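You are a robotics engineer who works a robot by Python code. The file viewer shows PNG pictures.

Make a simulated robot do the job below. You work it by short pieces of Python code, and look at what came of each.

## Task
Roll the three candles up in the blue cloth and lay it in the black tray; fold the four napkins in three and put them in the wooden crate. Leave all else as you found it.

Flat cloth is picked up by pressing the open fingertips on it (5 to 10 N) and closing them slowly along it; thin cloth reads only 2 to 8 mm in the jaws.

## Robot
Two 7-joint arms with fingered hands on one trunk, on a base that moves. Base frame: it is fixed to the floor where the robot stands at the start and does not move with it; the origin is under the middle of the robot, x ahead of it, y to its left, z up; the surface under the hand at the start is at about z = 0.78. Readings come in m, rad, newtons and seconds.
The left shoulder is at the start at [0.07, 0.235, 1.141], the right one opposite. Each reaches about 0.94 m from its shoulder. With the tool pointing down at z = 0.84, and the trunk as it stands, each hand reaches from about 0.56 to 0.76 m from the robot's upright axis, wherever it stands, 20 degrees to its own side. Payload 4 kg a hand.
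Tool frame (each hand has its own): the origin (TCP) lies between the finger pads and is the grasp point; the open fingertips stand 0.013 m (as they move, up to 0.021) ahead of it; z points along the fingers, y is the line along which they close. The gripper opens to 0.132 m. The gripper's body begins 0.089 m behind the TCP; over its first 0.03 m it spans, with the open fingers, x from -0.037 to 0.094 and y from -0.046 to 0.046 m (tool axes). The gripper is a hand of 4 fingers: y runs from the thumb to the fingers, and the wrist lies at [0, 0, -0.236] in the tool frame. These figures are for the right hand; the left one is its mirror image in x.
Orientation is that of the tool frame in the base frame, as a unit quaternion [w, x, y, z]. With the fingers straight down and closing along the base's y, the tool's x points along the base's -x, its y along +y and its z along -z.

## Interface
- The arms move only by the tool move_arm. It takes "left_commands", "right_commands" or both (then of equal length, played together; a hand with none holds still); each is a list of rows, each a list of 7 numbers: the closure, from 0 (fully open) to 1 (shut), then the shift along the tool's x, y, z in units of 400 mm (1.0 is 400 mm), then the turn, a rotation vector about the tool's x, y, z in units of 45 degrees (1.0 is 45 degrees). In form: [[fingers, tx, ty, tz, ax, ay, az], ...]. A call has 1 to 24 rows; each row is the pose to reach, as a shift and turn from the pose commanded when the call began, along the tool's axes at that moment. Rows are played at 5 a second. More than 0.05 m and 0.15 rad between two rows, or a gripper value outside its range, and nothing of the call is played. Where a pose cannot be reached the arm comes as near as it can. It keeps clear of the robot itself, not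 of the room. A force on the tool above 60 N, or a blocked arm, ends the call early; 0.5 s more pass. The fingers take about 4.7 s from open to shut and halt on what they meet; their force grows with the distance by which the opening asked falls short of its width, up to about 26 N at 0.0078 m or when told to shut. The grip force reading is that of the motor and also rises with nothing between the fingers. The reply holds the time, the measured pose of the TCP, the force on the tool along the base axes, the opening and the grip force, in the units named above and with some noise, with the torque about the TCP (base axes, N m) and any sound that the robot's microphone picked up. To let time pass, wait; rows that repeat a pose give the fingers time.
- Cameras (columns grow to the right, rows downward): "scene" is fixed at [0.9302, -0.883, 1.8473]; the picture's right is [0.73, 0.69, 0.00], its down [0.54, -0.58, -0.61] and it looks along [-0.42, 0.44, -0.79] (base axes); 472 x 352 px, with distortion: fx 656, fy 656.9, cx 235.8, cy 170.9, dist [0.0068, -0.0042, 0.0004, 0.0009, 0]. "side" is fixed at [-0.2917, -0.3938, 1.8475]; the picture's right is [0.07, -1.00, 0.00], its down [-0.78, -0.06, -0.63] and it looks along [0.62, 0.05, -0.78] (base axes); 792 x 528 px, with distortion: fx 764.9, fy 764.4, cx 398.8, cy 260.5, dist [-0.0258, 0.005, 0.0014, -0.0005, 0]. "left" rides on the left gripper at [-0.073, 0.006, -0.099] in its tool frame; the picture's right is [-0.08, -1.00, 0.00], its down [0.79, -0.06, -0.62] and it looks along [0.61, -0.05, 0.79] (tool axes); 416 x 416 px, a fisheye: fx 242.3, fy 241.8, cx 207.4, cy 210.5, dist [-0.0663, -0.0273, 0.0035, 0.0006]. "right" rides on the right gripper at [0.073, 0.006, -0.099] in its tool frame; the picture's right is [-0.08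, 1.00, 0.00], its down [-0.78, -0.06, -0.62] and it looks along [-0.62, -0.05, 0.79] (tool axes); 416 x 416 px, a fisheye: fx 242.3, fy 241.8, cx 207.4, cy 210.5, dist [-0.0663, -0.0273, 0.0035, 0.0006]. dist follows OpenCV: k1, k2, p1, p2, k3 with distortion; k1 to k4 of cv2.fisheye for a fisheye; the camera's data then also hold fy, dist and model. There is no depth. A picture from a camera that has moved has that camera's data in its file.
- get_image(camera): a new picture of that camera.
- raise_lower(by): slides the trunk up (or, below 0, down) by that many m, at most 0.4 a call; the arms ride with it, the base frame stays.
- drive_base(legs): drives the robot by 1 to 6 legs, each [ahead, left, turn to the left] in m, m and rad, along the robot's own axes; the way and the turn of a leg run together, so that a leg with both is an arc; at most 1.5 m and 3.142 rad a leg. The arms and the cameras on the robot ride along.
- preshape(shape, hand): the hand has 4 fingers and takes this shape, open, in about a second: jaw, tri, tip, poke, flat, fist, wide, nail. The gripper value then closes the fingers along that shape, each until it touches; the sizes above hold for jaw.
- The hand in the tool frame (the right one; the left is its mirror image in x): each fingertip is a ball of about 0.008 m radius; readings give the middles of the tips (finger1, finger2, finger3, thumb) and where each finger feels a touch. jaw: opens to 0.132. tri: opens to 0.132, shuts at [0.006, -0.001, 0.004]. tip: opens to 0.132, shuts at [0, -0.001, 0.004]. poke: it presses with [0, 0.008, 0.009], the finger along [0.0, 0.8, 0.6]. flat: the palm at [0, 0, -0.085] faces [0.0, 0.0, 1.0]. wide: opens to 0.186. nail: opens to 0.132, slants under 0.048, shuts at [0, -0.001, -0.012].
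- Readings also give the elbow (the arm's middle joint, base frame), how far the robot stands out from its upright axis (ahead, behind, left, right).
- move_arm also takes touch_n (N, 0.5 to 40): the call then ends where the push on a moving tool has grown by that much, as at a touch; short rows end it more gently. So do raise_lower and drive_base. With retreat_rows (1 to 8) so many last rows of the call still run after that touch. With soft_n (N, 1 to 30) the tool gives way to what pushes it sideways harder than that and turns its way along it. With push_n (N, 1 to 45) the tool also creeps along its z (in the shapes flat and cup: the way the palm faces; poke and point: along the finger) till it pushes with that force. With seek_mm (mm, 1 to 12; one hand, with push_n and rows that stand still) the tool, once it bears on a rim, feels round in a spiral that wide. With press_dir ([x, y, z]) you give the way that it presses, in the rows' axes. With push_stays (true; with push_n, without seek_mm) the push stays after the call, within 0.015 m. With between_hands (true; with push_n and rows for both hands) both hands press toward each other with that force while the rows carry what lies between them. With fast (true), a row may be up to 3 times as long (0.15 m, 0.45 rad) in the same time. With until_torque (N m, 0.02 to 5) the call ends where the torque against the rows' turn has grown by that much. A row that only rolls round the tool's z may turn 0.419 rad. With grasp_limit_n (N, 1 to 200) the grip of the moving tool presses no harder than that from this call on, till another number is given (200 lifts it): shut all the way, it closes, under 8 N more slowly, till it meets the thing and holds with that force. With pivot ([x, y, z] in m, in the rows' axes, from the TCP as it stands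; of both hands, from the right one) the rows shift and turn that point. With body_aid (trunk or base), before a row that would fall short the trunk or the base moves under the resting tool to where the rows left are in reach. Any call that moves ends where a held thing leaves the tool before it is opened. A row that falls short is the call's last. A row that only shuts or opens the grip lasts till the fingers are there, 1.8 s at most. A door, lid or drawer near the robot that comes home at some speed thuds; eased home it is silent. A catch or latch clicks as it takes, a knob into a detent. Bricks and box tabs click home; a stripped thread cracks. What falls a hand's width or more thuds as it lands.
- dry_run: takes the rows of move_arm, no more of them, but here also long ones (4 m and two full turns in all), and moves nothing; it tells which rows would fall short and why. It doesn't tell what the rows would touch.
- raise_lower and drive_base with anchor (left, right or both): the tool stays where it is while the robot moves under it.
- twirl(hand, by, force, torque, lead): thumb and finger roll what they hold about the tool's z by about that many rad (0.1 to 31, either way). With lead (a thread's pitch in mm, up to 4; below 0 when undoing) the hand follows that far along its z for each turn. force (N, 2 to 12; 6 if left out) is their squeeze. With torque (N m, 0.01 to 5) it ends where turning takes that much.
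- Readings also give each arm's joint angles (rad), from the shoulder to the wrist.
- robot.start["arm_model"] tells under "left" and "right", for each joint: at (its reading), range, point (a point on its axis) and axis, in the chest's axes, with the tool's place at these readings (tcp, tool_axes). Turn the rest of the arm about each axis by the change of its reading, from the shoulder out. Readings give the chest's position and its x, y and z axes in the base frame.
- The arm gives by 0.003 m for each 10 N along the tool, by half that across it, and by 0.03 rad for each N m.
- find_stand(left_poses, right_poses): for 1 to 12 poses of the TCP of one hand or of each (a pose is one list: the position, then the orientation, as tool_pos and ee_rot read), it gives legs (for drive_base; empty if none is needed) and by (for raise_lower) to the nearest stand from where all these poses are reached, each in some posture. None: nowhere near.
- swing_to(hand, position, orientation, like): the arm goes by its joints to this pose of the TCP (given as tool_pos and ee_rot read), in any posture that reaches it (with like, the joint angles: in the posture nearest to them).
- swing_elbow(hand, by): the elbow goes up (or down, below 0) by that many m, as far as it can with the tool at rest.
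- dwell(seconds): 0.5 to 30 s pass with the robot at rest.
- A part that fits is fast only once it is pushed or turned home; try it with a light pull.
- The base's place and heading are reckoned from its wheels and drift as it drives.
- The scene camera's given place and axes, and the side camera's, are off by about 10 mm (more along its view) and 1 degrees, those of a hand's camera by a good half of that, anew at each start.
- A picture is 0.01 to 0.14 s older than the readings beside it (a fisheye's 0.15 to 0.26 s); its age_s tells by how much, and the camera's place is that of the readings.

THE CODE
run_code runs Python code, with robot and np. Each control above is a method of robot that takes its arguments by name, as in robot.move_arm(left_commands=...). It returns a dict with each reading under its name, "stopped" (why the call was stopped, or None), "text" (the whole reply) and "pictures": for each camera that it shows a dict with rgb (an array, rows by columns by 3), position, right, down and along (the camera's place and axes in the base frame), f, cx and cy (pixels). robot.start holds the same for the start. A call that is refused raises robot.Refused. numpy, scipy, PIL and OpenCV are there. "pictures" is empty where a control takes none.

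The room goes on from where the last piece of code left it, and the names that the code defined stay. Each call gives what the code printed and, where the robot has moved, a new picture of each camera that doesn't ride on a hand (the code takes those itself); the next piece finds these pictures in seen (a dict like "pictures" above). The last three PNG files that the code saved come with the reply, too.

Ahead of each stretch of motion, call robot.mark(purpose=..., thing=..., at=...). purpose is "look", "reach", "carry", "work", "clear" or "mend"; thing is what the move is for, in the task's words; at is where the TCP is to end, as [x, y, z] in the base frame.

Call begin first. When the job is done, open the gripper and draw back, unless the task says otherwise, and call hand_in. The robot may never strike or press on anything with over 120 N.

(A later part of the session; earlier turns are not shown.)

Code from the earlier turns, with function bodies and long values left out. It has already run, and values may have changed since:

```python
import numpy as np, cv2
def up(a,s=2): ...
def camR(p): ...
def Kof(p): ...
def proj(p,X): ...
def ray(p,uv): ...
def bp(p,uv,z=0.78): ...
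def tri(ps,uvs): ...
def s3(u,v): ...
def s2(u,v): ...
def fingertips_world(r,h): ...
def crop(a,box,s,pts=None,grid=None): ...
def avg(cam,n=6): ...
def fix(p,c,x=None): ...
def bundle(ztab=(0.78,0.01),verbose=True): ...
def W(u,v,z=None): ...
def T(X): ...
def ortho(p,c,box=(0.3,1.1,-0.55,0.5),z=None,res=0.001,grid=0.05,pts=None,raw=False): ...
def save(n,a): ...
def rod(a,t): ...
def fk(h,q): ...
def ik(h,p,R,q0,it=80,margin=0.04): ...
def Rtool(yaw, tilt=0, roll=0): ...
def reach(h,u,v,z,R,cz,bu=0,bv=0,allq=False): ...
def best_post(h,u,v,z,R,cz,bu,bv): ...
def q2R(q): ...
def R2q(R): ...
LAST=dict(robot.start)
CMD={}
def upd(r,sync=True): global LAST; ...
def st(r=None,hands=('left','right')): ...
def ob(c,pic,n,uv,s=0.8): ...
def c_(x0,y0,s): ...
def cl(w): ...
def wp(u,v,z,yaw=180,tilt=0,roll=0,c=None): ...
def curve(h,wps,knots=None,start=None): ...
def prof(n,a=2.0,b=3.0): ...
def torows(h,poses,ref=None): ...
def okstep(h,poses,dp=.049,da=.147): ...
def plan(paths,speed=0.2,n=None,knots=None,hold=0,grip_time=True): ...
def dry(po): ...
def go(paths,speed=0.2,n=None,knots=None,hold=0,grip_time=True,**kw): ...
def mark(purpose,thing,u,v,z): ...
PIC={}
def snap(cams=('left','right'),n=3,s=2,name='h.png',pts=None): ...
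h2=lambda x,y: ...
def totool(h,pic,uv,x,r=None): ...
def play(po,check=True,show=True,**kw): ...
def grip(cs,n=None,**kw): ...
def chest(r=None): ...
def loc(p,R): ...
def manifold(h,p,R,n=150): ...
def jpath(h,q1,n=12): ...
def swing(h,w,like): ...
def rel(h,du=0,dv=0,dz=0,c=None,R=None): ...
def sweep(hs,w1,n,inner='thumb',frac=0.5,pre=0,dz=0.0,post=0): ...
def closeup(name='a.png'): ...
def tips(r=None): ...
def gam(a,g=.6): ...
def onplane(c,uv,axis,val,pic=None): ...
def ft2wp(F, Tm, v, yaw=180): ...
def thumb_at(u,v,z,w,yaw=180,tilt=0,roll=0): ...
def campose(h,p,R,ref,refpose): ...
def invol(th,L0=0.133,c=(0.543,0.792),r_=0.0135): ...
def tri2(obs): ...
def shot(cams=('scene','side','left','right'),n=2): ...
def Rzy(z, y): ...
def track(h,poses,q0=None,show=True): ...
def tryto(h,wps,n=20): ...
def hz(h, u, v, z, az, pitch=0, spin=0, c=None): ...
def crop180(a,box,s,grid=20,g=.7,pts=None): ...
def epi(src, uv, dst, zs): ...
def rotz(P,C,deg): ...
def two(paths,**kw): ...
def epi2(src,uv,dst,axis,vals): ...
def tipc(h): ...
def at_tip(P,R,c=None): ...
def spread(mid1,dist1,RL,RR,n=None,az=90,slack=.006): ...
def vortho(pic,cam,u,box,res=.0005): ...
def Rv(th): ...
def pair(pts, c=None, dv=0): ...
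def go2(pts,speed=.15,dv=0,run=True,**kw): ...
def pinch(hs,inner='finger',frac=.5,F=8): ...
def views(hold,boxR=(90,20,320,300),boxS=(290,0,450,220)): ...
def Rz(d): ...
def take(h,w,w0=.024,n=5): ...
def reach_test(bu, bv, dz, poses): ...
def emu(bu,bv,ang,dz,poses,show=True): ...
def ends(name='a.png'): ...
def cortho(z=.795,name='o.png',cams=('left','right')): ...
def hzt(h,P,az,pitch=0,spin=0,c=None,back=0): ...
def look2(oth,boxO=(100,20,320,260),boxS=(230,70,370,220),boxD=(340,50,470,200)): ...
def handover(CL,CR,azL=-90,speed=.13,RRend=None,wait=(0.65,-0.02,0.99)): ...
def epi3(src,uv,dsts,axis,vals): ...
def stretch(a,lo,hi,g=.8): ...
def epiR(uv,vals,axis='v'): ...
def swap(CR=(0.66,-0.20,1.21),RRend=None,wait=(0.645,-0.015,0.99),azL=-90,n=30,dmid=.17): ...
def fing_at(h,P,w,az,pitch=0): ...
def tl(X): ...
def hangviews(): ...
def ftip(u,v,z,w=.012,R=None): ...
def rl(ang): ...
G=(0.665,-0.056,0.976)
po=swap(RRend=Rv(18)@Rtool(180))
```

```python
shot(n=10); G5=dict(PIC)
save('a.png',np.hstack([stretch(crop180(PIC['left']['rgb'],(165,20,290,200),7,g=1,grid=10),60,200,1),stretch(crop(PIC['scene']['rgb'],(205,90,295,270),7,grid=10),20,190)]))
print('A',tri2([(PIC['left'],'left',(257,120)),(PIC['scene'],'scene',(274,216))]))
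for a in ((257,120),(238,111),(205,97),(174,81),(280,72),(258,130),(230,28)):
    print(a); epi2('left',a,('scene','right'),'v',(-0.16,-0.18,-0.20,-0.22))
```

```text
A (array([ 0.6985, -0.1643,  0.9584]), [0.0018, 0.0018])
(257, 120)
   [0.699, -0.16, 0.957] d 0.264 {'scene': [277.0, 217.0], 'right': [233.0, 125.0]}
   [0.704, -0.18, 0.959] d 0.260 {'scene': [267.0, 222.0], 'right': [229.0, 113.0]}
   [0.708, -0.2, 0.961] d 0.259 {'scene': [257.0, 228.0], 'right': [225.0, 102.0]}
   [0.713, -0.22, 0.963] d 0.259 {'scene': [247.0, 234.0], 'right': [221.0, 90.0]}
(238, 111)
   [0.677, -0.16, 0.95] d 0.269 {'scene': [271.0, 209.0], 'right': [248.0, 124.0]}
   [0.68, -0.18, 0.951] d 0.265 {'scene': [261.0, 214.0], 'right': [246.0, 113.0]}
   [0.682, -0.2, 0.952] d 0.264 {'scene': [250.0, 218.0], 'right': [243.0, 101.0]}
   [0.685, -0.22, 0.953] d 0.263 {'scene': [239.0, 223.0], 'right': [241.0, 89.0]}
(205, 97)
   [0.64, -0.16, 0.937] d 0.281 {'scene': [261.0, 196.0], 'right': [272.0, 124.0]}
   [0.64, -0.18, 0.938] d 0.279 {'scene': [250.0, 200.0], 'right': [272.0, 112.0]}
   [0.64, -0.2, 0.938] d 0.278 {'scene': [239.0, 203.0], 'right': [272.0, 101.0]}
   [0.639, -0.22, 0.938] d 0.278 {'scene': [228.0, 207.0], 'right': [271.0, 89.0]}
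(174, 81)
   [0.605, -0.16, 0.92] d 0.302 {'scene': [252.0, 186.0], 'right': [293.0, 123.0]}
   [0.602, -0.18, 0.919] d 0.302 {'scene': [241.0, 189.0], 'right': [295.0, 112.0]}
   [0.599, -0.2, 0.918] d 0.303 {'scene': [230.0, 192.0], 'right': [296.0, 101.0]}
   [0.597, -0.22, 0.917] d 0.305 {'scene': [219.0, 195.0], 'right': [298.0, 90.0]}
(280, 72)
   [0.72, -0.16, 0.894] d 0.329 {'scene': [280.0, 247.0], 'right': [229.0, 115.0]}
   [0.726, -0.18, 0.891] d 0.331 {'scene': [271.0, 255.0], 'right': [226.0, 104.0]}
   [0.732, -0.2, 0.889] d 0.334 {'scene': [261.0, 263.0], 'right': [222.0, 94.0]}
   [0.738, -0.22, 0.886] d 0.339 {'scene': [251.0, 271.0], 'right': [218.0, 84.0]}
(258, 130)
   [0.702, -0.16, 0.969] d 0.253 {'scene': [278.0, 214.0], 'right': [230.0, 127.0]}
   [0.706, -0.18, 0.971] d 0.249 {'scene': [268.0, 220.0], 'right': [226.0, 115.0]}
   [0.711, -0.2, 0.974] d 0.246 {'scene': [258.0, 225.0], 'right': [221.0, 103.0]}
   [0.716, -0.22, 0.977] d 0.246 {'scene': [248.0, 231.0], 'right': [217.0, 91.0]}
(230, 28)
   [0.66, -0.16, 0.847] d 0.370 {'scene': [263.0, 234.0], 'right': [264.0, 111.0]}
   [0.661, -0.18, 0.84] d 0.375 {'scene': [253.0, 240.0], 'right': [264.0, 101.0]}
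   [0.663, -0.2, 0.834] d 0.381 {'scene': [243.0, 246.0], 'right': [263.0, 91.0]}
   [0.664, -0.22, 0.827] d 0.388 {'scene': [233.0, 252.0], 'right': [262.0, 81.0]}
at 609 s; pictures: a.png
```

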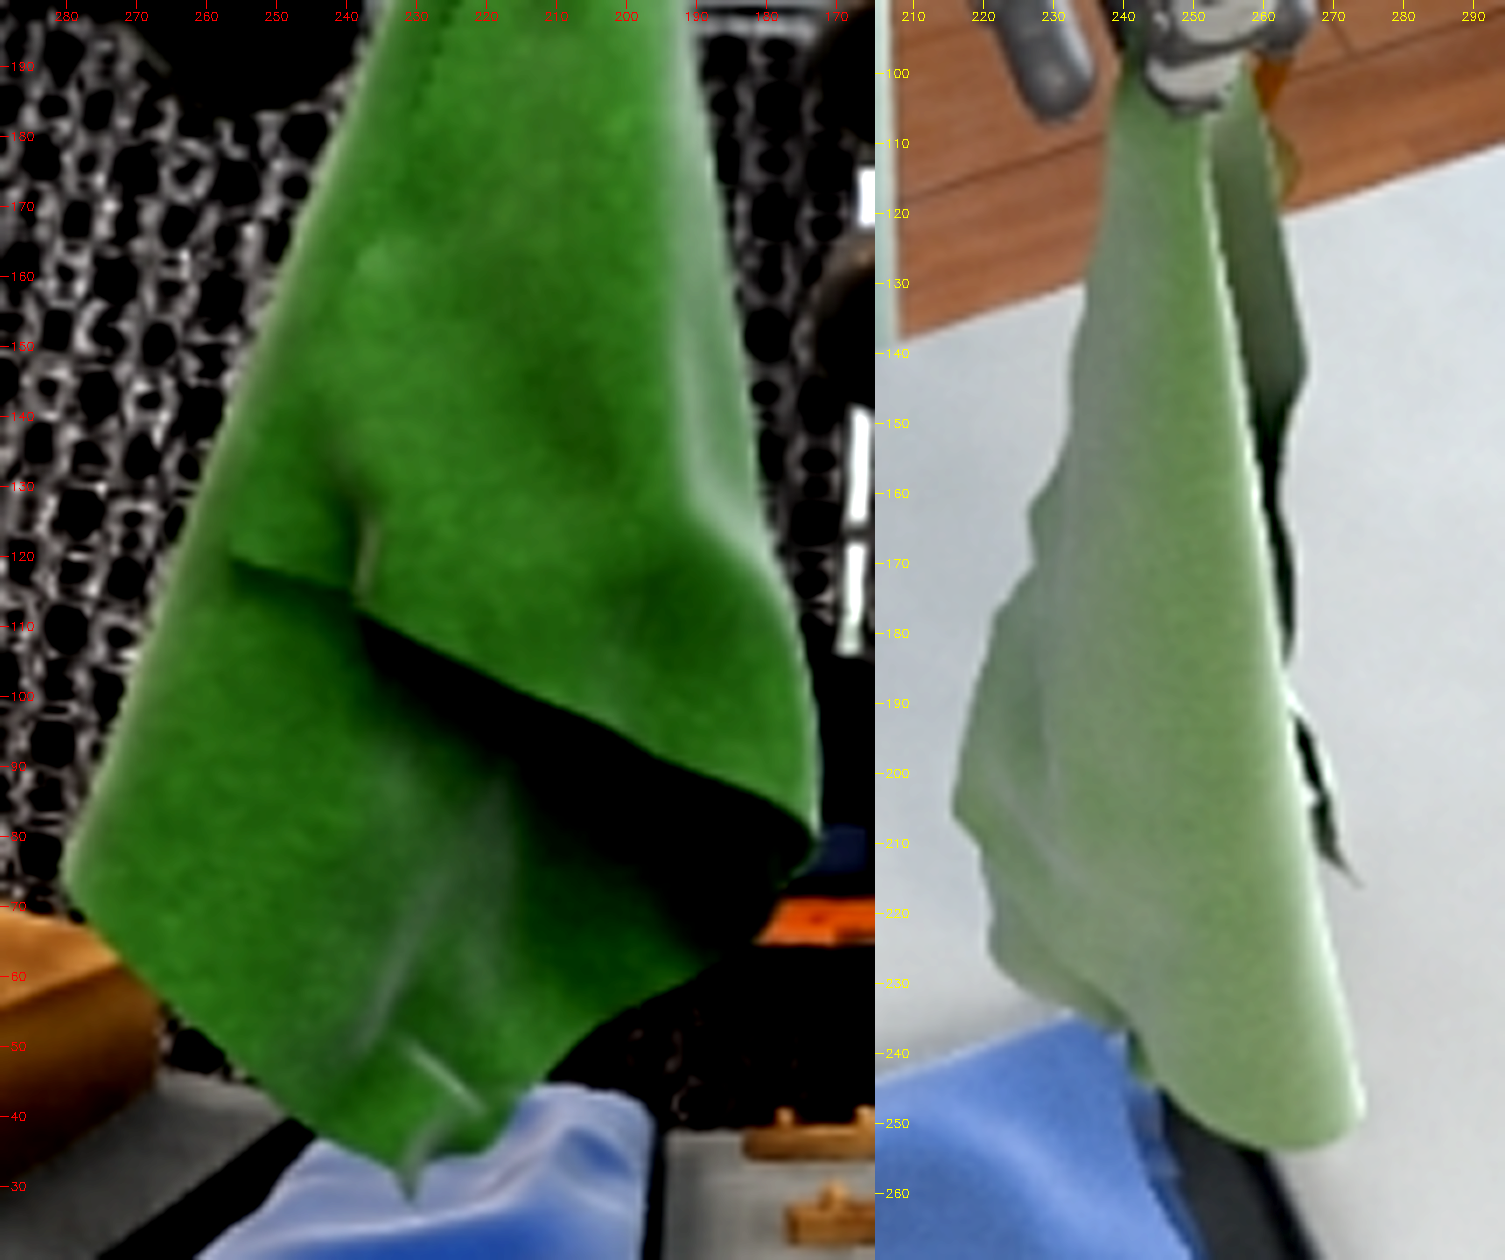

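```python
R0=CMD['right'][1]
def rr(ang): return Rv(14)@Rz(ang)@Rv(-14)@R0
PR=[at_tip((0.66,-0.20,1.213),rr(29)),at_tip((0.66,-0.20,1.215),rr(58))]
PL=[hzt('left',(0.648,-0.16,0.968),-90,15,0,cl(.035),back=.12),hzt('left',(0.642,-0.16,0.968),-90,20,0,cl(.034),back=.085)]
po=two({'left':PL,'right':PR},n=13)
mark('reach','green napkin corner',0.642,-0.075,0.998)
r=play(po,grasp_limit_n=7)
shot(n=1); shot(n=1); shot(n=8); G6=dict(PIC)
save('a.png',np.hstack([stretch(crop180(PIC['left']['rgb'],(140,60,290,240),6,g=1,grid=10),40,200,1),stretch(crop(PIC['scene']['rgb'],(200,90,350,270),6,grid=10),20,190)]))
```

```text
rows 13 True
left err 0.0003 margin 0.47 q [ 1.43  1.26 -2.09  1.95 -0.09  0.63 -0.66] elb [0.44 0.36 1.29]
right err 0.0001 margin 0.25 q [ 2.42  0.2  -1.9   1.94 -1.07  0.43 -0.91] elb [ 0.46 -0.48  1.58]
rows 13
t 613.2 stopped None {}
  left T [0.6418, -0.0748, 0.9965] y [-1.0, 0.0, 0.0] z [-0.0, -0.94, -0.34] F [0.2, 1.3, -2.1] w 0.0341 gf 0.1 elb [0.44, 0.36, 1.29] q [1.41, 1.28, -2.07, 1.96, -0.1, 0.63, -0.67]
  right T [0.6584, -0.1995, 1.2185] y [-0.5, -0.85, -0.19] z [0.27, 0.05, -0.96] F [0.8, -0.2, 0.5] w 0.0003 gf 6.8 elb [0.46, -0.48, 1.58] q [2.42, 0.19, -1.89, 1.94, -1.08, 0.44, -0.9]
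at 613 s; pictures: scene, side, a.png
```

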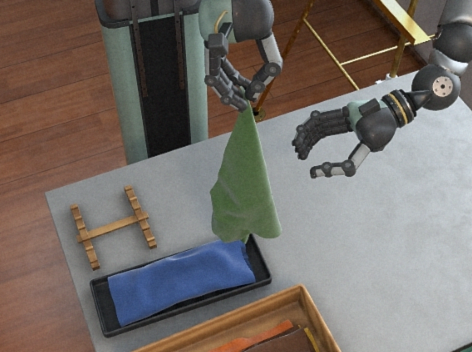

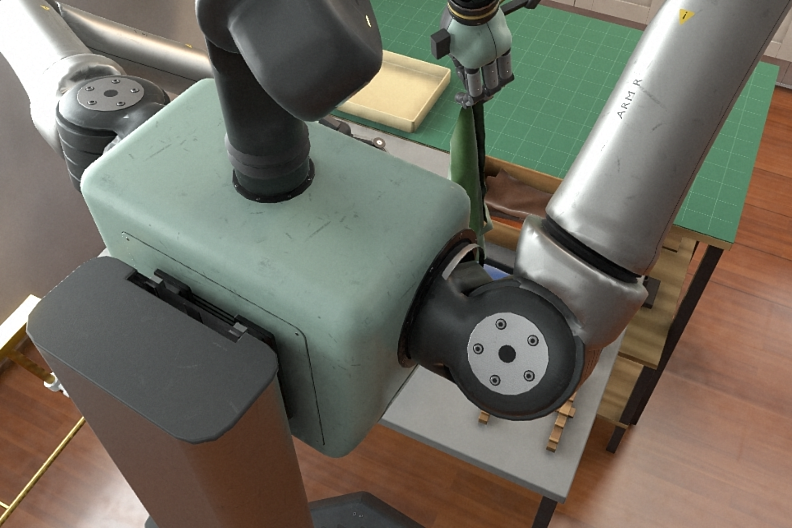

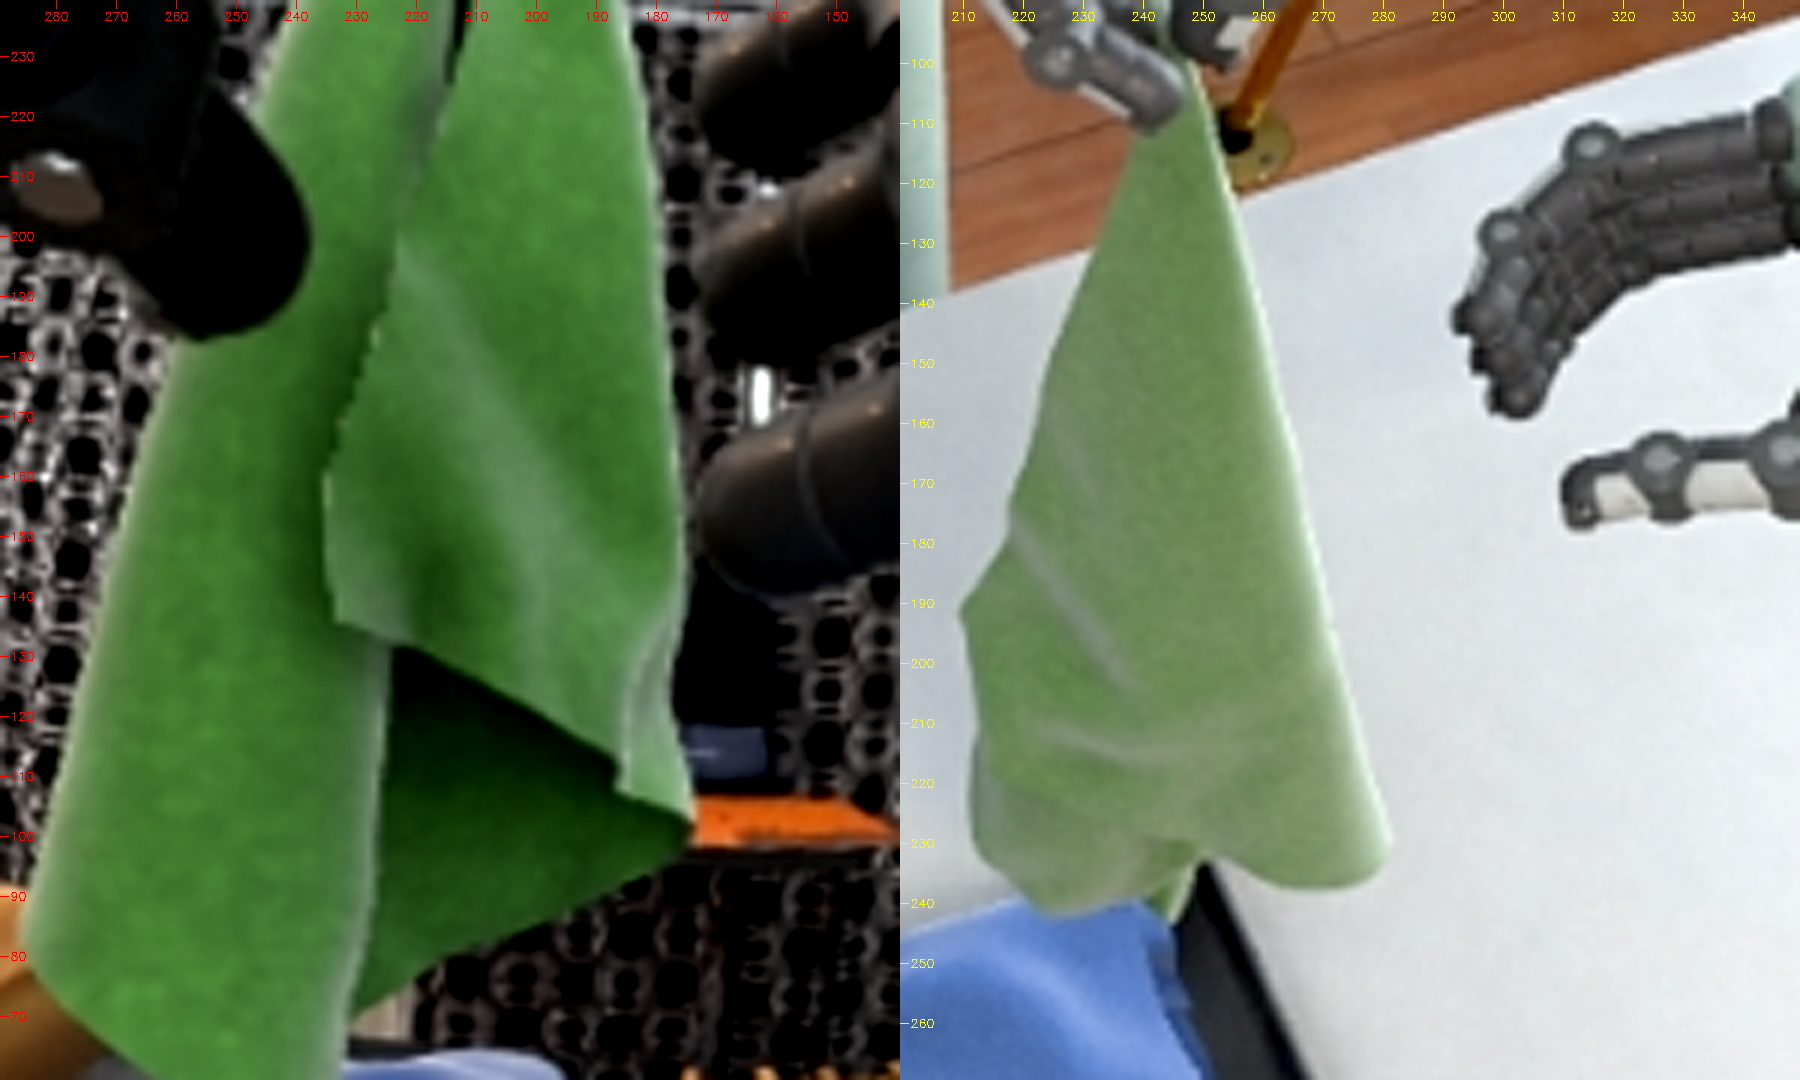

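```python
for a in ((233,136),(235,160),(223,200),(222,132),(186,112),(225,130),(274,130),(250,130)):
    print(a); epi2('left',a,('scene',),'v',(-0.13,-0.145,-0.16,-0.175,-0.19))
for s in ((281,230),(270,195),(266,175)):
    print(s)
    for z in (0.88,0.90,0.94,0.96,0.98,1.0):
        X=onplane('scene',np.array([s],float),'z',z)[0]; print('   ',X.round(3),'d %.3f'%np.linalg.norm(X-tipc('right')),proj(fix(PIC['left'],'left'),np.array([W(*X)]))[0].round(0))
save('a.png',np.hstack([gam(crop(PIC['right']['rgb'],(120,40,320,240),5,grid=10),.6),gam(crop(PIC['side']['rgb'],(420,70,520,270),5,grid=10),.7)]))
```

```text
(233, 136)
   [0.66, -0.13, 0.962] d 0.267 {'scene': [283.0, 191.0]}
   [0.662, -0.145, 0.962] d 0.264 {'scene': [276.0, 194.0]}
   [0.663, -0.16, 0.962] d 0.261 {'scene': [268.0, 198.0]}
   [0.665, -0.175, 0.962] d 0.259 {'scene': [260.0, 202.0]}
   [0.667, -0.19, 0.962] d 0.258 {'scene': [252.0, 206.0]}
(235, 160)
   [0.663, -0.13, 0.98] d 0.250 {'scene': [285.0, 186.0]}
   [0.665, -0.145, 0.982] d 0.245 {'scene': [277.0, 189.0]}
   [0.667, -0.16, 0.983] d 0.240 {'scene': [270.0, 193.0]}
   [0.669, -0.175, 0.985] d 0.237 {'scene': [262.0, 196.0]}
   [0.672, -0.19, 0.986] d 0.234 {'scene': [254.0, 200.0]}
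(223, 200)
   [0.657, -0.13, 1.012] d 0.219 {'scene': [285.0, 171.0]}
   [0.658, -0.145, 1.016] d 0.211 {'scene': [277.0, 173.0]}
   [0.66, -0.16, 1.021] d 0.203 {'scene': [269.0, 176.0]}
   [0.662, -0.175, 1.025] d 0.197 {'scene': [261.0, 178.0]}
   [0.664, -0.19, 1.029] d 0.191 {'scene': [253.0, 180.0]}
(222, 132)
   [0.651, -0.13, 0.96] d 0.269 {'scene': [281.0, 188.0]}
   [0.652, -0.145, 0.96] d 0.266 {'scene': [273.0, 191.0]}
   [0.654, -0.16, 0.959] d 0.263 {'scene': [265.0, 195.0]}
   [0.655, -0.175, 0.959] d 0.262 {'scene': [257.0, 198.0]}
   [0.656, -0.19, 0.959] d 0.261 {'scene': [249.0, 202.0]}
(186, 112)
   [0.623, -0.13, 0.947] d 0.284 {'scene': [273.0, 180.0]}
   [0.622, -0.145, 0.945] d 0.282 {'scene': [265.0, 183.0]}
   [0.621, -0.16, 0.944] d 0.281 {'scene': [257.0, 185.0]}
   [0.62, -0.175, 0.943] d 0.281 {'scene': [249.0, 188.0]}
   [0.619, -0.19, 0.941] d 0.281 {'scene': [240.0, 191.0]}
(225, 130)
   [0.653, -0.13, 0.958] d 0.271 {'scene': [282.0, 189.0]}
   [0.655, -0.145, 0.958] d 0.268 {'scene': [274.0, 193.0]}
   [0.656, -0.16, 0.957] d 0.265 {'scene': [266.0, 196.0]}
   [0.657, -0.175, 0.957] d 0.264 {'scene': [258.0, 200.0]}
   [0.659, -0.19, 0.957] d 0.263 {'scene': [250.0, 204.0]}
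(274, 130)
   [0.691, -0.13, 0.953] d 0.278 {'scene': [291.0, 208.0]}
   [0.695, -0.145, 0.952] d 0.275 {'scene': [284.0, 214.0]}
   [0.7, -0.16, 0.952] d 0.274 {'scene': [277.0, 219.0]}
   [0.704, -0.175, 0.951] d 0.274 {'scene': [270.0, 225.0]}
   [0.709, -0.19, 0.95] d 0.274 {'scene': [263.0, 230.0]}
(250, 130)
   [0.672, -0.13, 0.956] d 0.273 {'scene': [286.0, 199.0]}
   [0.675, -0.145, 0.955] d 0.271 {'scene': [279.0, 203.0]}
   [0.678, -0.16, 0.955] d 0.269 {'scene': [271.0, 208.0]}
   [0.681, -0.175, 0.954] d 0.268 {'scene': [264.0, 212.0]}
   [0.684, -0.19, 0.954] d 0.267 {'scene': [256.0, 217.0]}
(281, 230)
    [ 0.683 -0.139  0.88 ] d 0.341 [266.  49.]
    [ 0.694 -0.146  0.9  ] d 0.321 [275.  73.]
    [ 0.715 -0.159  0.94 ] d 0.283 [291. 120.]
    [ 0.726 -0.166  0.96 ] d 0.266 [296. 143.]
    [ 0.736 -0.173  0.98 ] d 0.249 [301. 164.]
    [ 0.747 -0.179  1.   ] d 0.233 [305. 183.]
(270, 195)
    [ 0.609 -0.126  0.88 ] d 0.347 [175.  35.]
    [ 0.621 -0.132  0.9  ] d 0.325 [189.  58.]
    [ 0.645 -0.146  0.94 ] d 0.281 [215. 108.]
    [ 0.658 -0.153  0.96 ] d 0.259 [227. 133.]
    [ 0.67 -0.16  0.98] d 0.239 [238. 157.]
    [ 0.682 -0.167  1.   ] d 0.219 [248. 178.]
(266, 175)
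    [ 0.565 -0.113  0.88 ] d 0.359 [118.  34.]
    [ 0.578 -0.121  0.9  ] d 0.335 [132.  55.]
    [ 0.605 -0.135  0.94 ] d 0.288 [163. 104.]
    [ 0.618 -0.142  0.96 ] d 0.265 [178. 129.]
    [ 0.631 -0.149  0.98 ] d 0.242 [193. 154.]
    [ 0.644 -0.157  1.   ] d 0.220 [207. 177.]
at 613 s; pictures: a.png
```

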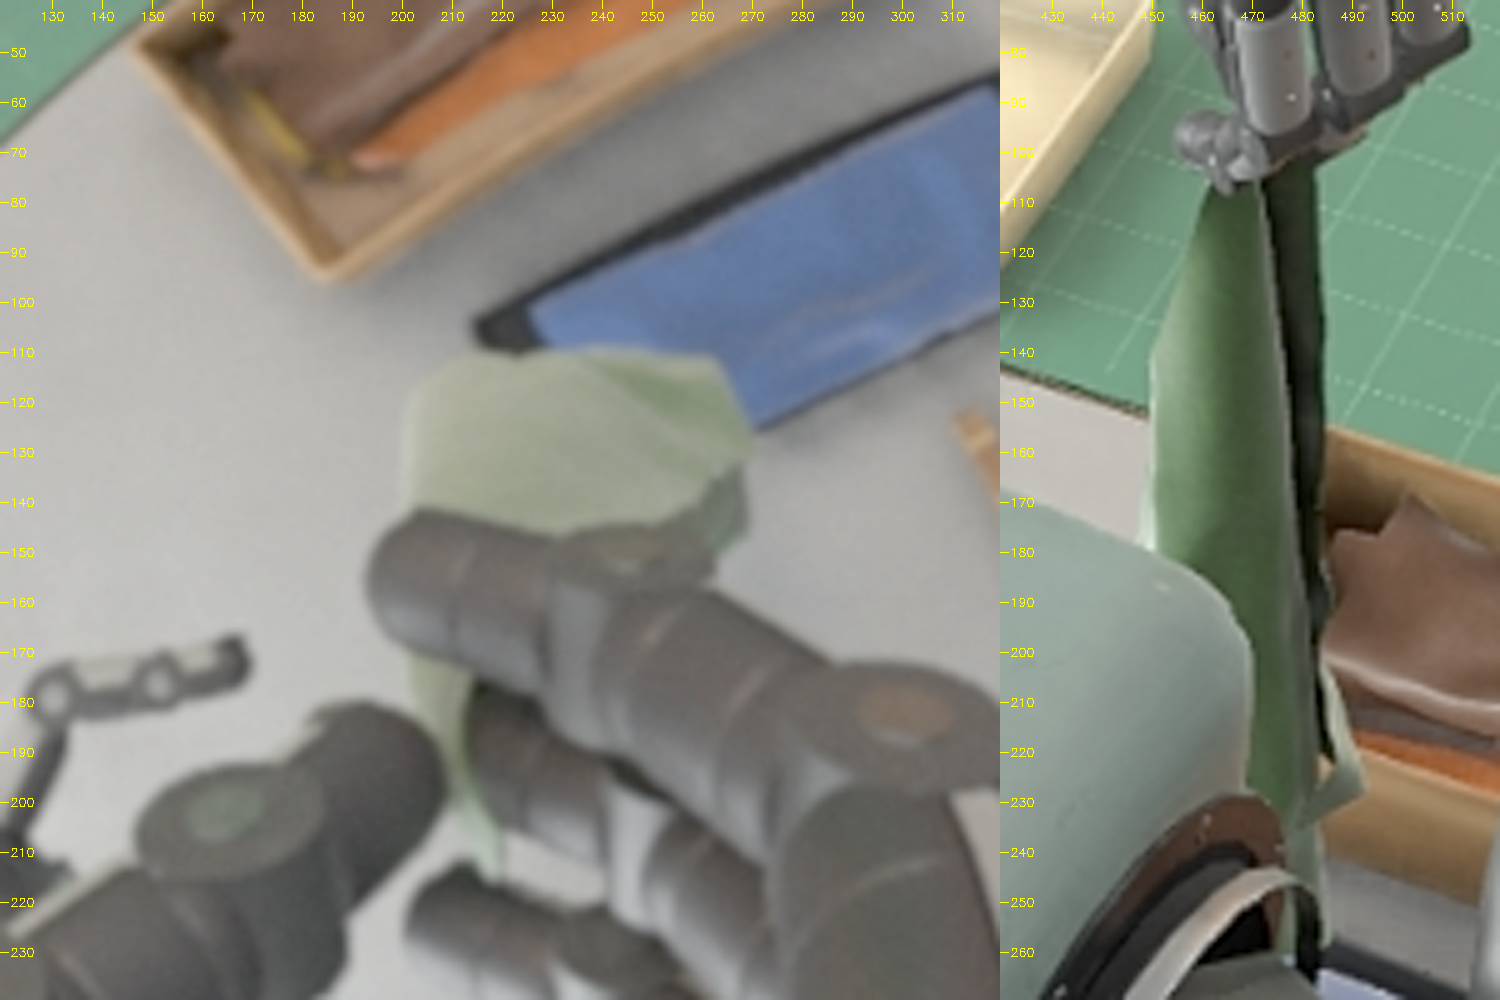

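```python
def th_at(P,w,az,pitch=0,h='left'):
    R=hz(h,0,0,0,az,pitch)[1]; return (W(*P)-R@np.array([0,-(w/2+.010),.004]),R,cl(w))
po=two({'left':[th_at((0.672,-0.108,0.958),.038,-103,15),th_at((0.668,-0.128,0.94),.042,-112,12)]},speed=.08)
mark('reach','green napkin corner',0.642,-0.113,0.942)
r=play(po,grasp_limit_n=7)
shot(n=1); shot(n=1); shot(n=8); G7=dict(PIC)
save('a.png',np.hstack([stretch(crop180(PIC['left']['rgb'],(140,100,310,280),6,g=1,grid=10),30,200,.9),stretch(crop(PIC['scene']['rgb'],(200,90,350,270),6,grid=10),20,190)]))
```

```text
rows 11 True
left err 0.0003 margin 0.47 q [ 1.28  0.88 -2.09  1.5  -0.04  1.09 -0.78] elb [0.53 0.28 1.24]
rows 11
t 615.9 stopped None {}
  left T [0.6404, -0.1126, 0.9383] y [-0.93, 0.38, 0.0] z [-0.37, -0.91, -0.2] F [0.4, 0.9, -1.7] w 0.0394 gf 0.1 elb [0.53, 0.27, 1.24] q [1.27, 0.88, -2.08, 1.5, -0.05, 1.09, -0.79]
at 616 s; pictures: scene, side, a.png
```

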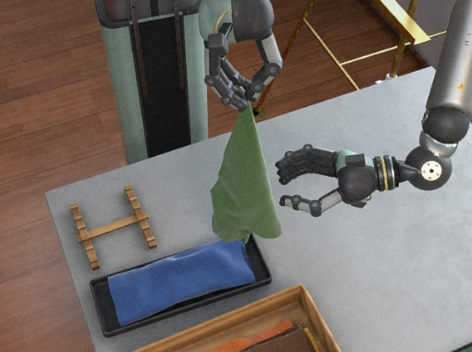

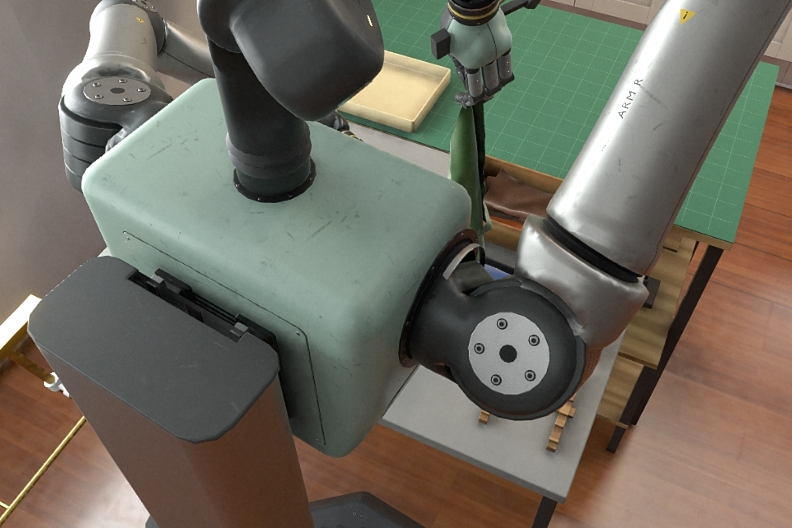

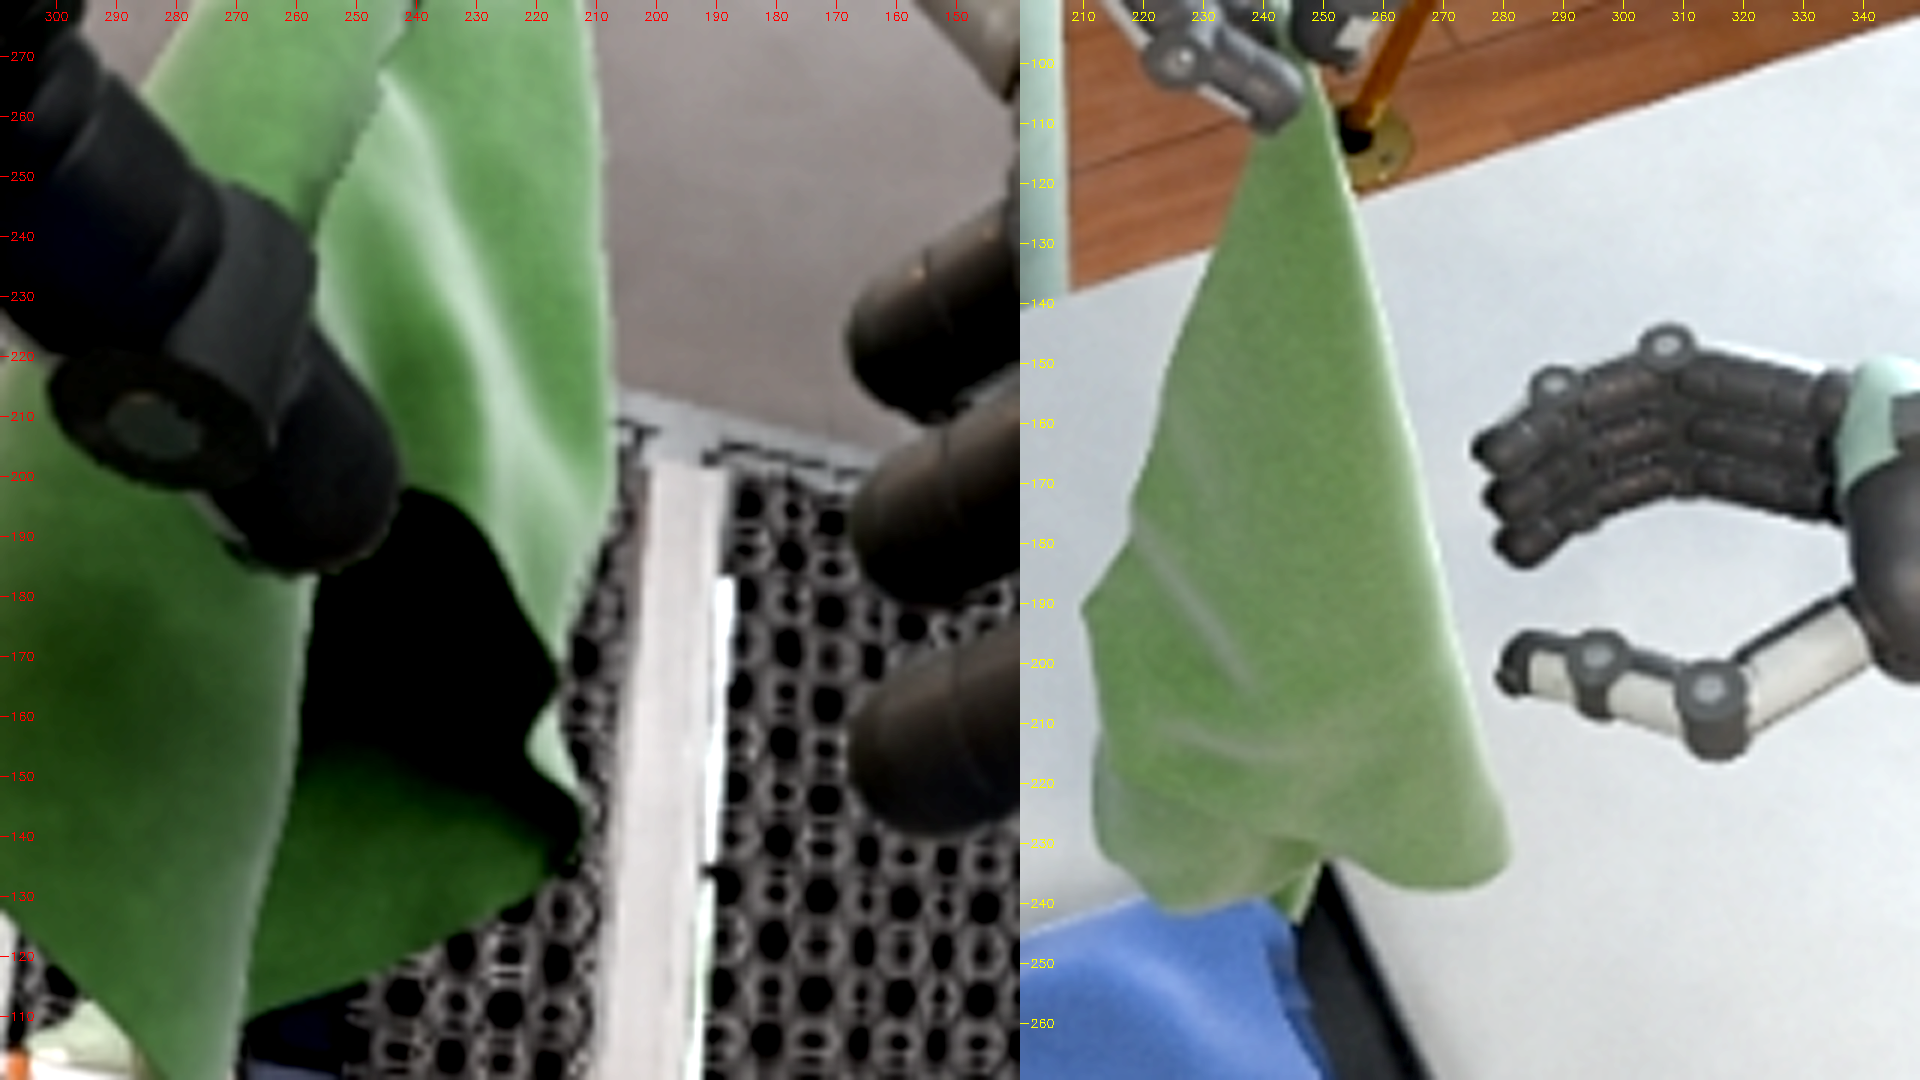

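```python
for n_,a,b in (('up1',(235,160),(256,238)),('up2',(223,200),(246,267)),('h1',(222,132),(241,198)),('h3',(186,111),(217,165)),('h4',(186,107),(222,154)),('fold',(174,100),(213,140)),('x',(231,70),(268,108))):
    print(n_,tri2([(G6['left'],'left',a),(G7['left'],'left',b)]))
epi3('left',(233,136),[],'v',()) 
for v in (-0.15,-0.16,-0.17,-0.18):
    X=onplane('left',np.array([(233,136)],float),'v',v,pic=G6['left'])[0]; print(X.round(3),proj(fix(G7['left'],'left'),np.array([W(*X)]))[0].round(0))
print('body edge')
for v in (-0.16,-0.17,-0.18,-0.19,-0.2):
    print(onplane('left',np.array([(226,110)],float),'v',v,pic=G6['left'])[0].round(3),onplane('left',np.array([(259,165)],float),'v',v,pic=G7['left'])[0].round(3))
print('hem mid')
for v in (-0.16,-0.17,-0.18,-0.19,-0.2):
    print(onplane('left',np.array([(230,193)],float),'v',v,pic=G7['left'])[0].round(3),proj(fix(G6['left'],'left'),np.array([W(*onplane('left',np.array([(230,193)],float),'v',v,pic=G7['left'])[0])]))[0].round(0))
```

```text
up1 (array([ 0.6668, -0.1595,  0.983 ]), [0.0004, 0.0004])
up2 (array([ 0.662 , -0.1745,  1.0246]), [0.0002, 0.0002])
h1 (array([ 0.6514, -0.1656,  0.9577]), [0.0032, 0.0032])
h3 (array([ 0.6196, -0.1887,  0.9407]), [0.0004, 0.0004])
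h4 (array([ 0.6178, -0.2061,  0.9346]), [0.0003, 0.0003])
fold (array([ 0.6028, -0.2206,  0.9254]), [0.0005, 0.0005])
x (array([ 0.658 , -0.1938,  0.8884]), [0.003, 0.003])
[ 0.662 -0.15   0.962] [253. 218.]
[ 0.663 -0.16   0.962] [257. 213.]
[ 0.665 -0.17   0.962] [261. 208.]
[ 0.666 -0.18   0.962] [265. 204.]
body edge
[ 0.655 -0.16   0.939] [ 0.659 -0.16   0.927]
[ 0.656 -0.17   0.938] [ 0.658 -0.17   0.929]
[ 0.657 -0.18   0.937] [ 0.656 -0.18   0.932]
[ 0.658 -0.19   0.936] [ 0.655 -0.19   0.934]
[ 0.659 -0.2    0.935] [ 0.654 -0.2    0.937]
hem mid
[ 0.641 -0.16   0.952] [208. 122.]
[ 0.639 -0.17   0.956] [205. 127.]
[ 0.636 -0.18   0.96 ] [202. 131.]
[ 0.634 -0.19   0.964] [199. 135.]
[ 0.631 -0.2    0.968] [196. 138.]
at 616 s; pictures: none, as the robot has not moved
```

```python
po=two({'left':[th_at((0.665,-0.158,0.938),.042,-114,12),th_at((0.668,-0.178,0.938),.042,-116,12),th_at((0.677,-0.198,0.941),.042,-118,12)]},speed=.06)
mark('reach','green napkin corner',0.652,-0.18,0.942)
r=play(po,grasp_limit_n=7)
shot(n=1); shot(n=1); shot(n=8); G8=dict(PIC)
save('a.png',np.hstack([stretch(crop180(PIC['left']['rgb'],(130,140,300,320),6,g=1,grid=10),10,200,.8),stretch(crop(PIC['scene']['rgb'],(190,90,340,270),6,grid=10),20,190)]))
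```

```text
rows 8 True
left err 0.0003 margin 0.49 q [ 1.28  0.69 -2.05  1.38 -0.08  1.11 -0.75] elb [0.57 0.22 1.23]
rows 8
t 617.9 stopped None {}
  left T [0.6511, -0.1801, 0.9389] y [-0.88, 0.47, -0.0] z [-0.46, -0.86, -0.21] F [0.6, 0.7, -1.7] w 0.0394 gf 0.0 elb [0.57, 0.22, 1.23] q [1.27, 0.7, -2.05, 1.39, -0.08, 1.11, -0.76]
at 618 s; pictures: scene, side, a.png
```

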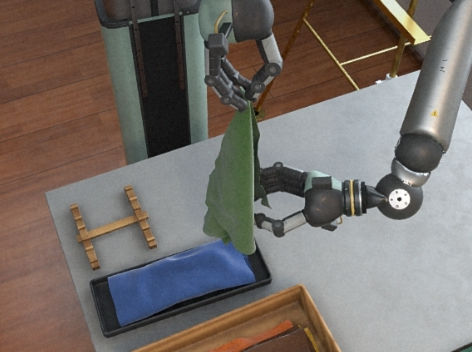

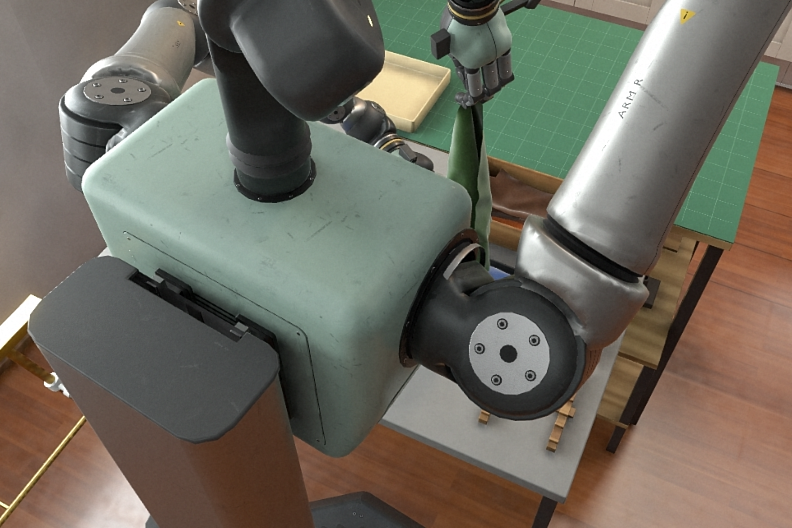

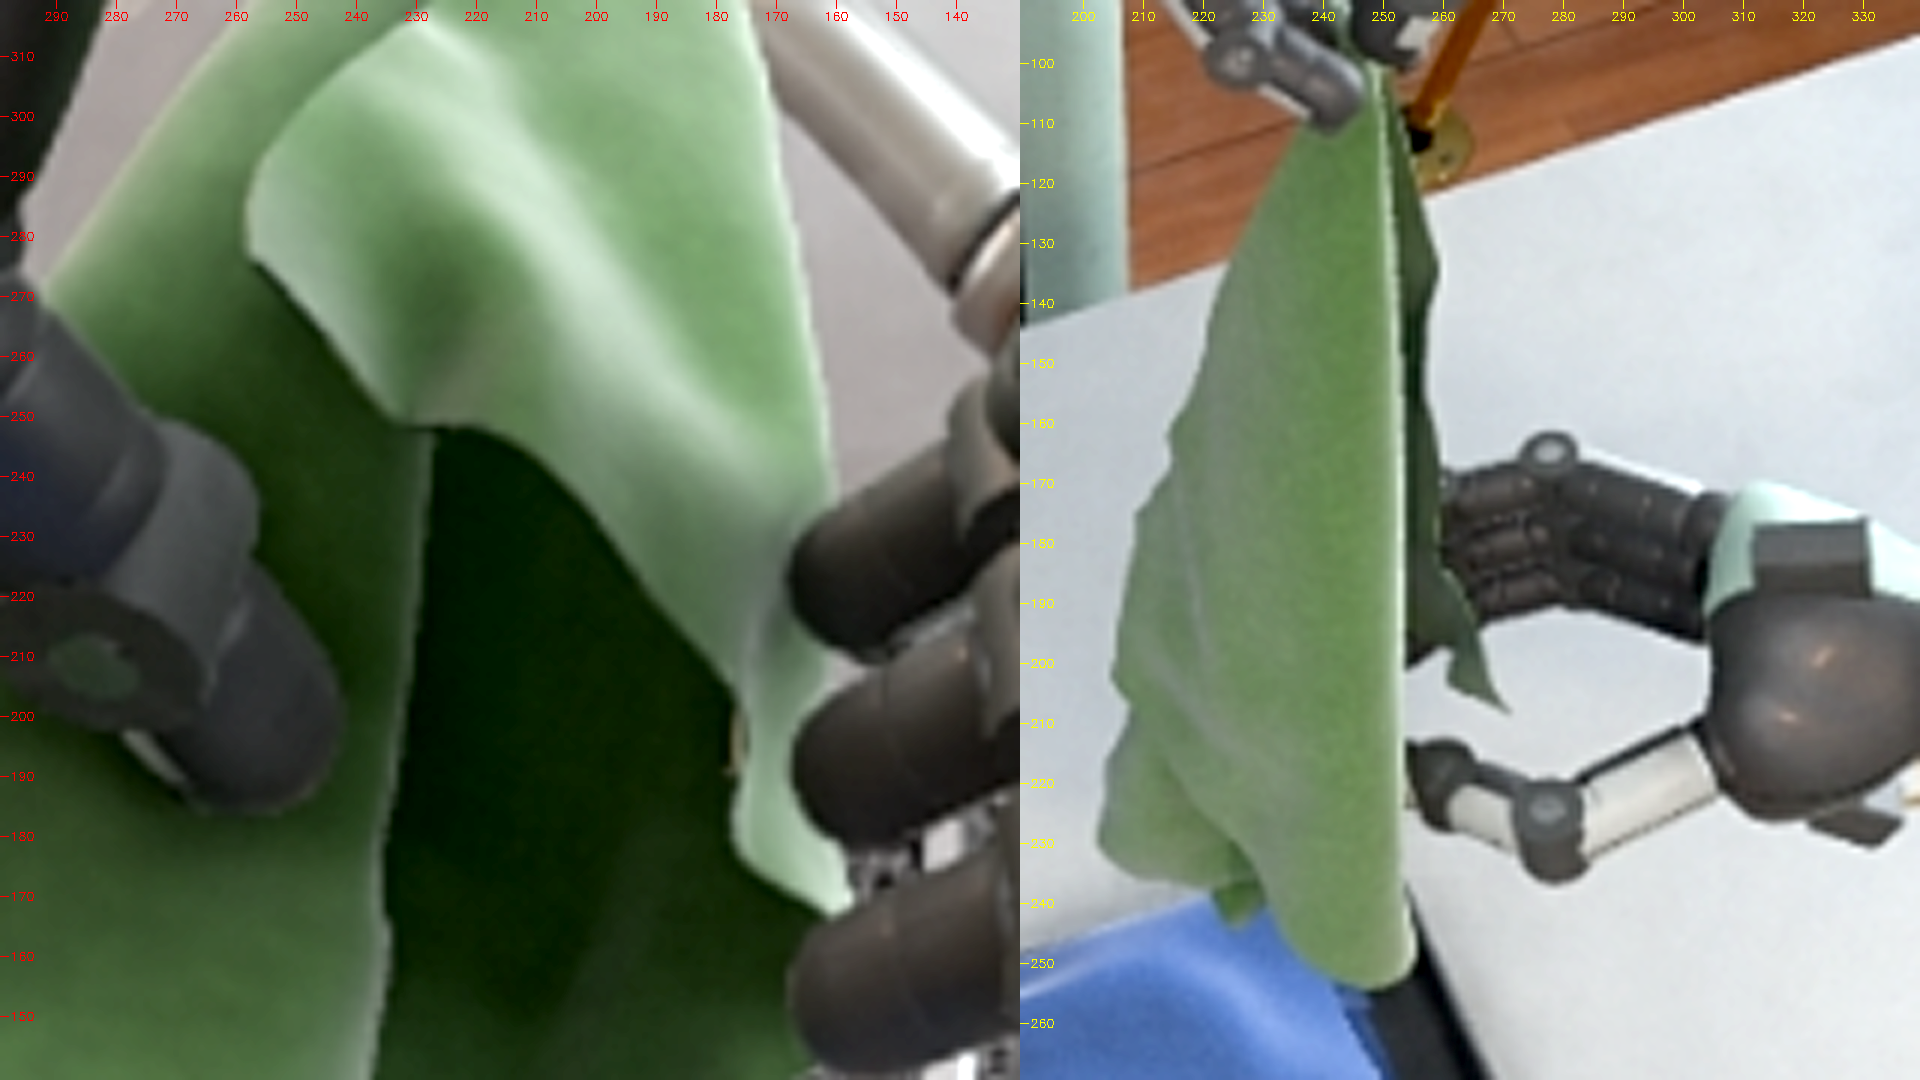

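```python
for n_,a,b in (('A',(258.5,277),(271,208.3)),('h1',(233,249),(261,204)),('up1',(256,293),(265,192)),('h2',(215,245),(261,197))):
    print(n_,tri2([(PIC['left'],'left',a),(PIC['scene'],'scene',b)]))
print({k:T(np.array(v)).round(4) for k,v in enumerate(fingertips_world(LAST,'left'))} if not isinstance(fingertips_world(LAST,'left'),dict) else {k:T(np.array(v)).round(4) for k,v in fingertips_world(LAST,'left').items()})
ft=fingertips_world(LAST,'left'); ft=np.array(list(ft.values())) if isinstance(ft,dict) else np.array(ft)
print(proj(fix(PIC['left'],'left'),ft).round(0),proj(fix(PIC['scene'],'scene'),ft).round(0))
for a in ((256,293),(245,304),(230,315),(215,245),(177,203)): print(a); epi2('left',a,('scene',),'v',(-0.16,-0.17,-0.18,-0.19,-0.20))
```

```text
A (array([ 0.6885, -0.167 ,  0.9688]), [0.0013, 0.0013])
h1 (array([ 0.6703, -0.1758,  0.9626]), [0.0006, 0.0006])
up1 (array([ 0.6832, -0.18  ,  1.0019]), [0.0091, 0.0091])
h2 (array([ 0.6596, -0.1718,  0.963 ]), [0.0025, 0.0025])
{0: array([ 0.6259, -0.168 ,  0.9156]), 1: array([ 0.6236, -0.1716,  0.9377]), 2: array([ 0.62  , -0.1757,  0.9603]), 3: array([ 0.6759, -0.1976,  0.9379])}
[[157. 152.]
 [157. 189.]
 [157. 220.]
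 [261. 198.]] [[253. 199.]
 [251. 191.]
 [248. 182.]
 [250. 220.]]
(256, 293)
   [0.691, -0.16, 0.972] d 0.253 {'scene': [276.0, 208.0]}
   [0.69, -0.17, 0.982] d 0.242 {'scene': [270.0, 206.0]}
   [0.689, -0.18, 0.991] d 0.231 {'scene': [264.0, 204.0]}
   [0.688, -0.19, 1.001] d 0.221 {'scene': [258.0, 202.0]}
   [0.687, -0.2, 1.011] d 0.211 {'scene': [252.0, 200.0]}
(245, 304)
   [0.687, -0.16, 0.983] d 0.242 {'scene': [275.0, 202.0]}
   [0.686, -0.17, 0.994] d 0.230 {'scene': [269.0, 200.0]}
   [0.684, -0.18, 1.004] d 0.218 {'scene': [263.0, 197.0]}
   [0.683, -0.19, 1.015] d 0.206 {'scene': [257.0, 194.0]}
   [0.681, -0.2, 1.026] d 0.195 {'scene': [251.0, 191.0]}
(230, 315)
   [0.681, -0.16, 0.996] d 0.228 {'scene': [274.0, 194.0]}
   [0.678, -0.17, 1.009] d 0.214 {'scene': [268.0, 191.0]}
   [0.676, -0.18, 1.021] d 0.201 {'scene': [262.0, 187.0]}
   [0.674, -0.19, 1.033] d 0.187 {'scene': [256.0, 183.0]}
   [0.671, -0.2, 1.046] d 0.174 {'scene': [249.0, 179.0]}
(215, 245)
   [0.666, -0.16, 0.952] d 0.271 {'scene': [268.0, 203.0]}
   [0.662, -0.17, 0.959] d 0.262 {'scene': [262.0, 201.0]}
   [0.658, -0.18, 0.966] d 0.254 {'scene': [256.0, 198.0]}
   [0.654, -0.19, 0.974] d 0.246 {'scene': [249.0, 196.0]}
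   [0.65, -0.2, 0.981] d 0.239 {'scene': [243.0, 193.0]}
(177, 203)
   [0.645, -0.16, 0.936] d 0.287 {'scene': [262.0, 199.0]}
   [0.638, -0.17, 0.942] d 0.281 {'scene': [256.0, 196.0]}
   [0.632, -0.18, 0.947] d 0.275 {'scene': [249.0, 193.0]}
   [0.625, -0.19, 0.953] d 0.269 {'scene': [242.0, 190.0]}
   [0.619, -0.2, 0.958] d 0.265 {'scene': [235.0, 187.0]}
at 618 s; pictures: none, as the robot has not moved
```

```python
G=(0.6775,-0.178,0.982)
po=two({'left':[th_at((0.685,-0.198,0.963),.035,-127,13),hzt('left',G,-135,15,0,cl(.026))]},speed=.06)
mark('reach','green napkin corner',*G)
r=play(po,grasp_limit_n=7)
shot(n=1); shot(n=1); shot(n=6); G9=dict(PIC)
save('a.png',np.hstack([stretch(crop180(PIC['left']['rgb'],(130,120,300,300),6,g=1,grid=10),10,200,.8),stretch(crop(PIC['scene']['rgb'],(190,90,340,270),6,grid=10),20,190)]))
```

```text
rows 11 True
left err 0.0003 margin 0.36 q [ 1.46  0.46 -2.21  1.12 -0.15  1.46 -0.8 ] elb [0.61 0.15 1.27]
rows 11
t 621.0 stopped None {}
  left T [0.6806, -0.1741, 0.9804] y [-0.71, 0.71, -0.0] z [-0.68, -0.68, -0.25] F [0.6, 0.7, -1.4] w 0.026 gf 0.0 elb [0.61, 0.15, 1.27] q [1.45, 0.47, -2.21, 1.13, -0.14, 1.45, -0.81]
at 621 s; pictures: scene, side, a.png
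```

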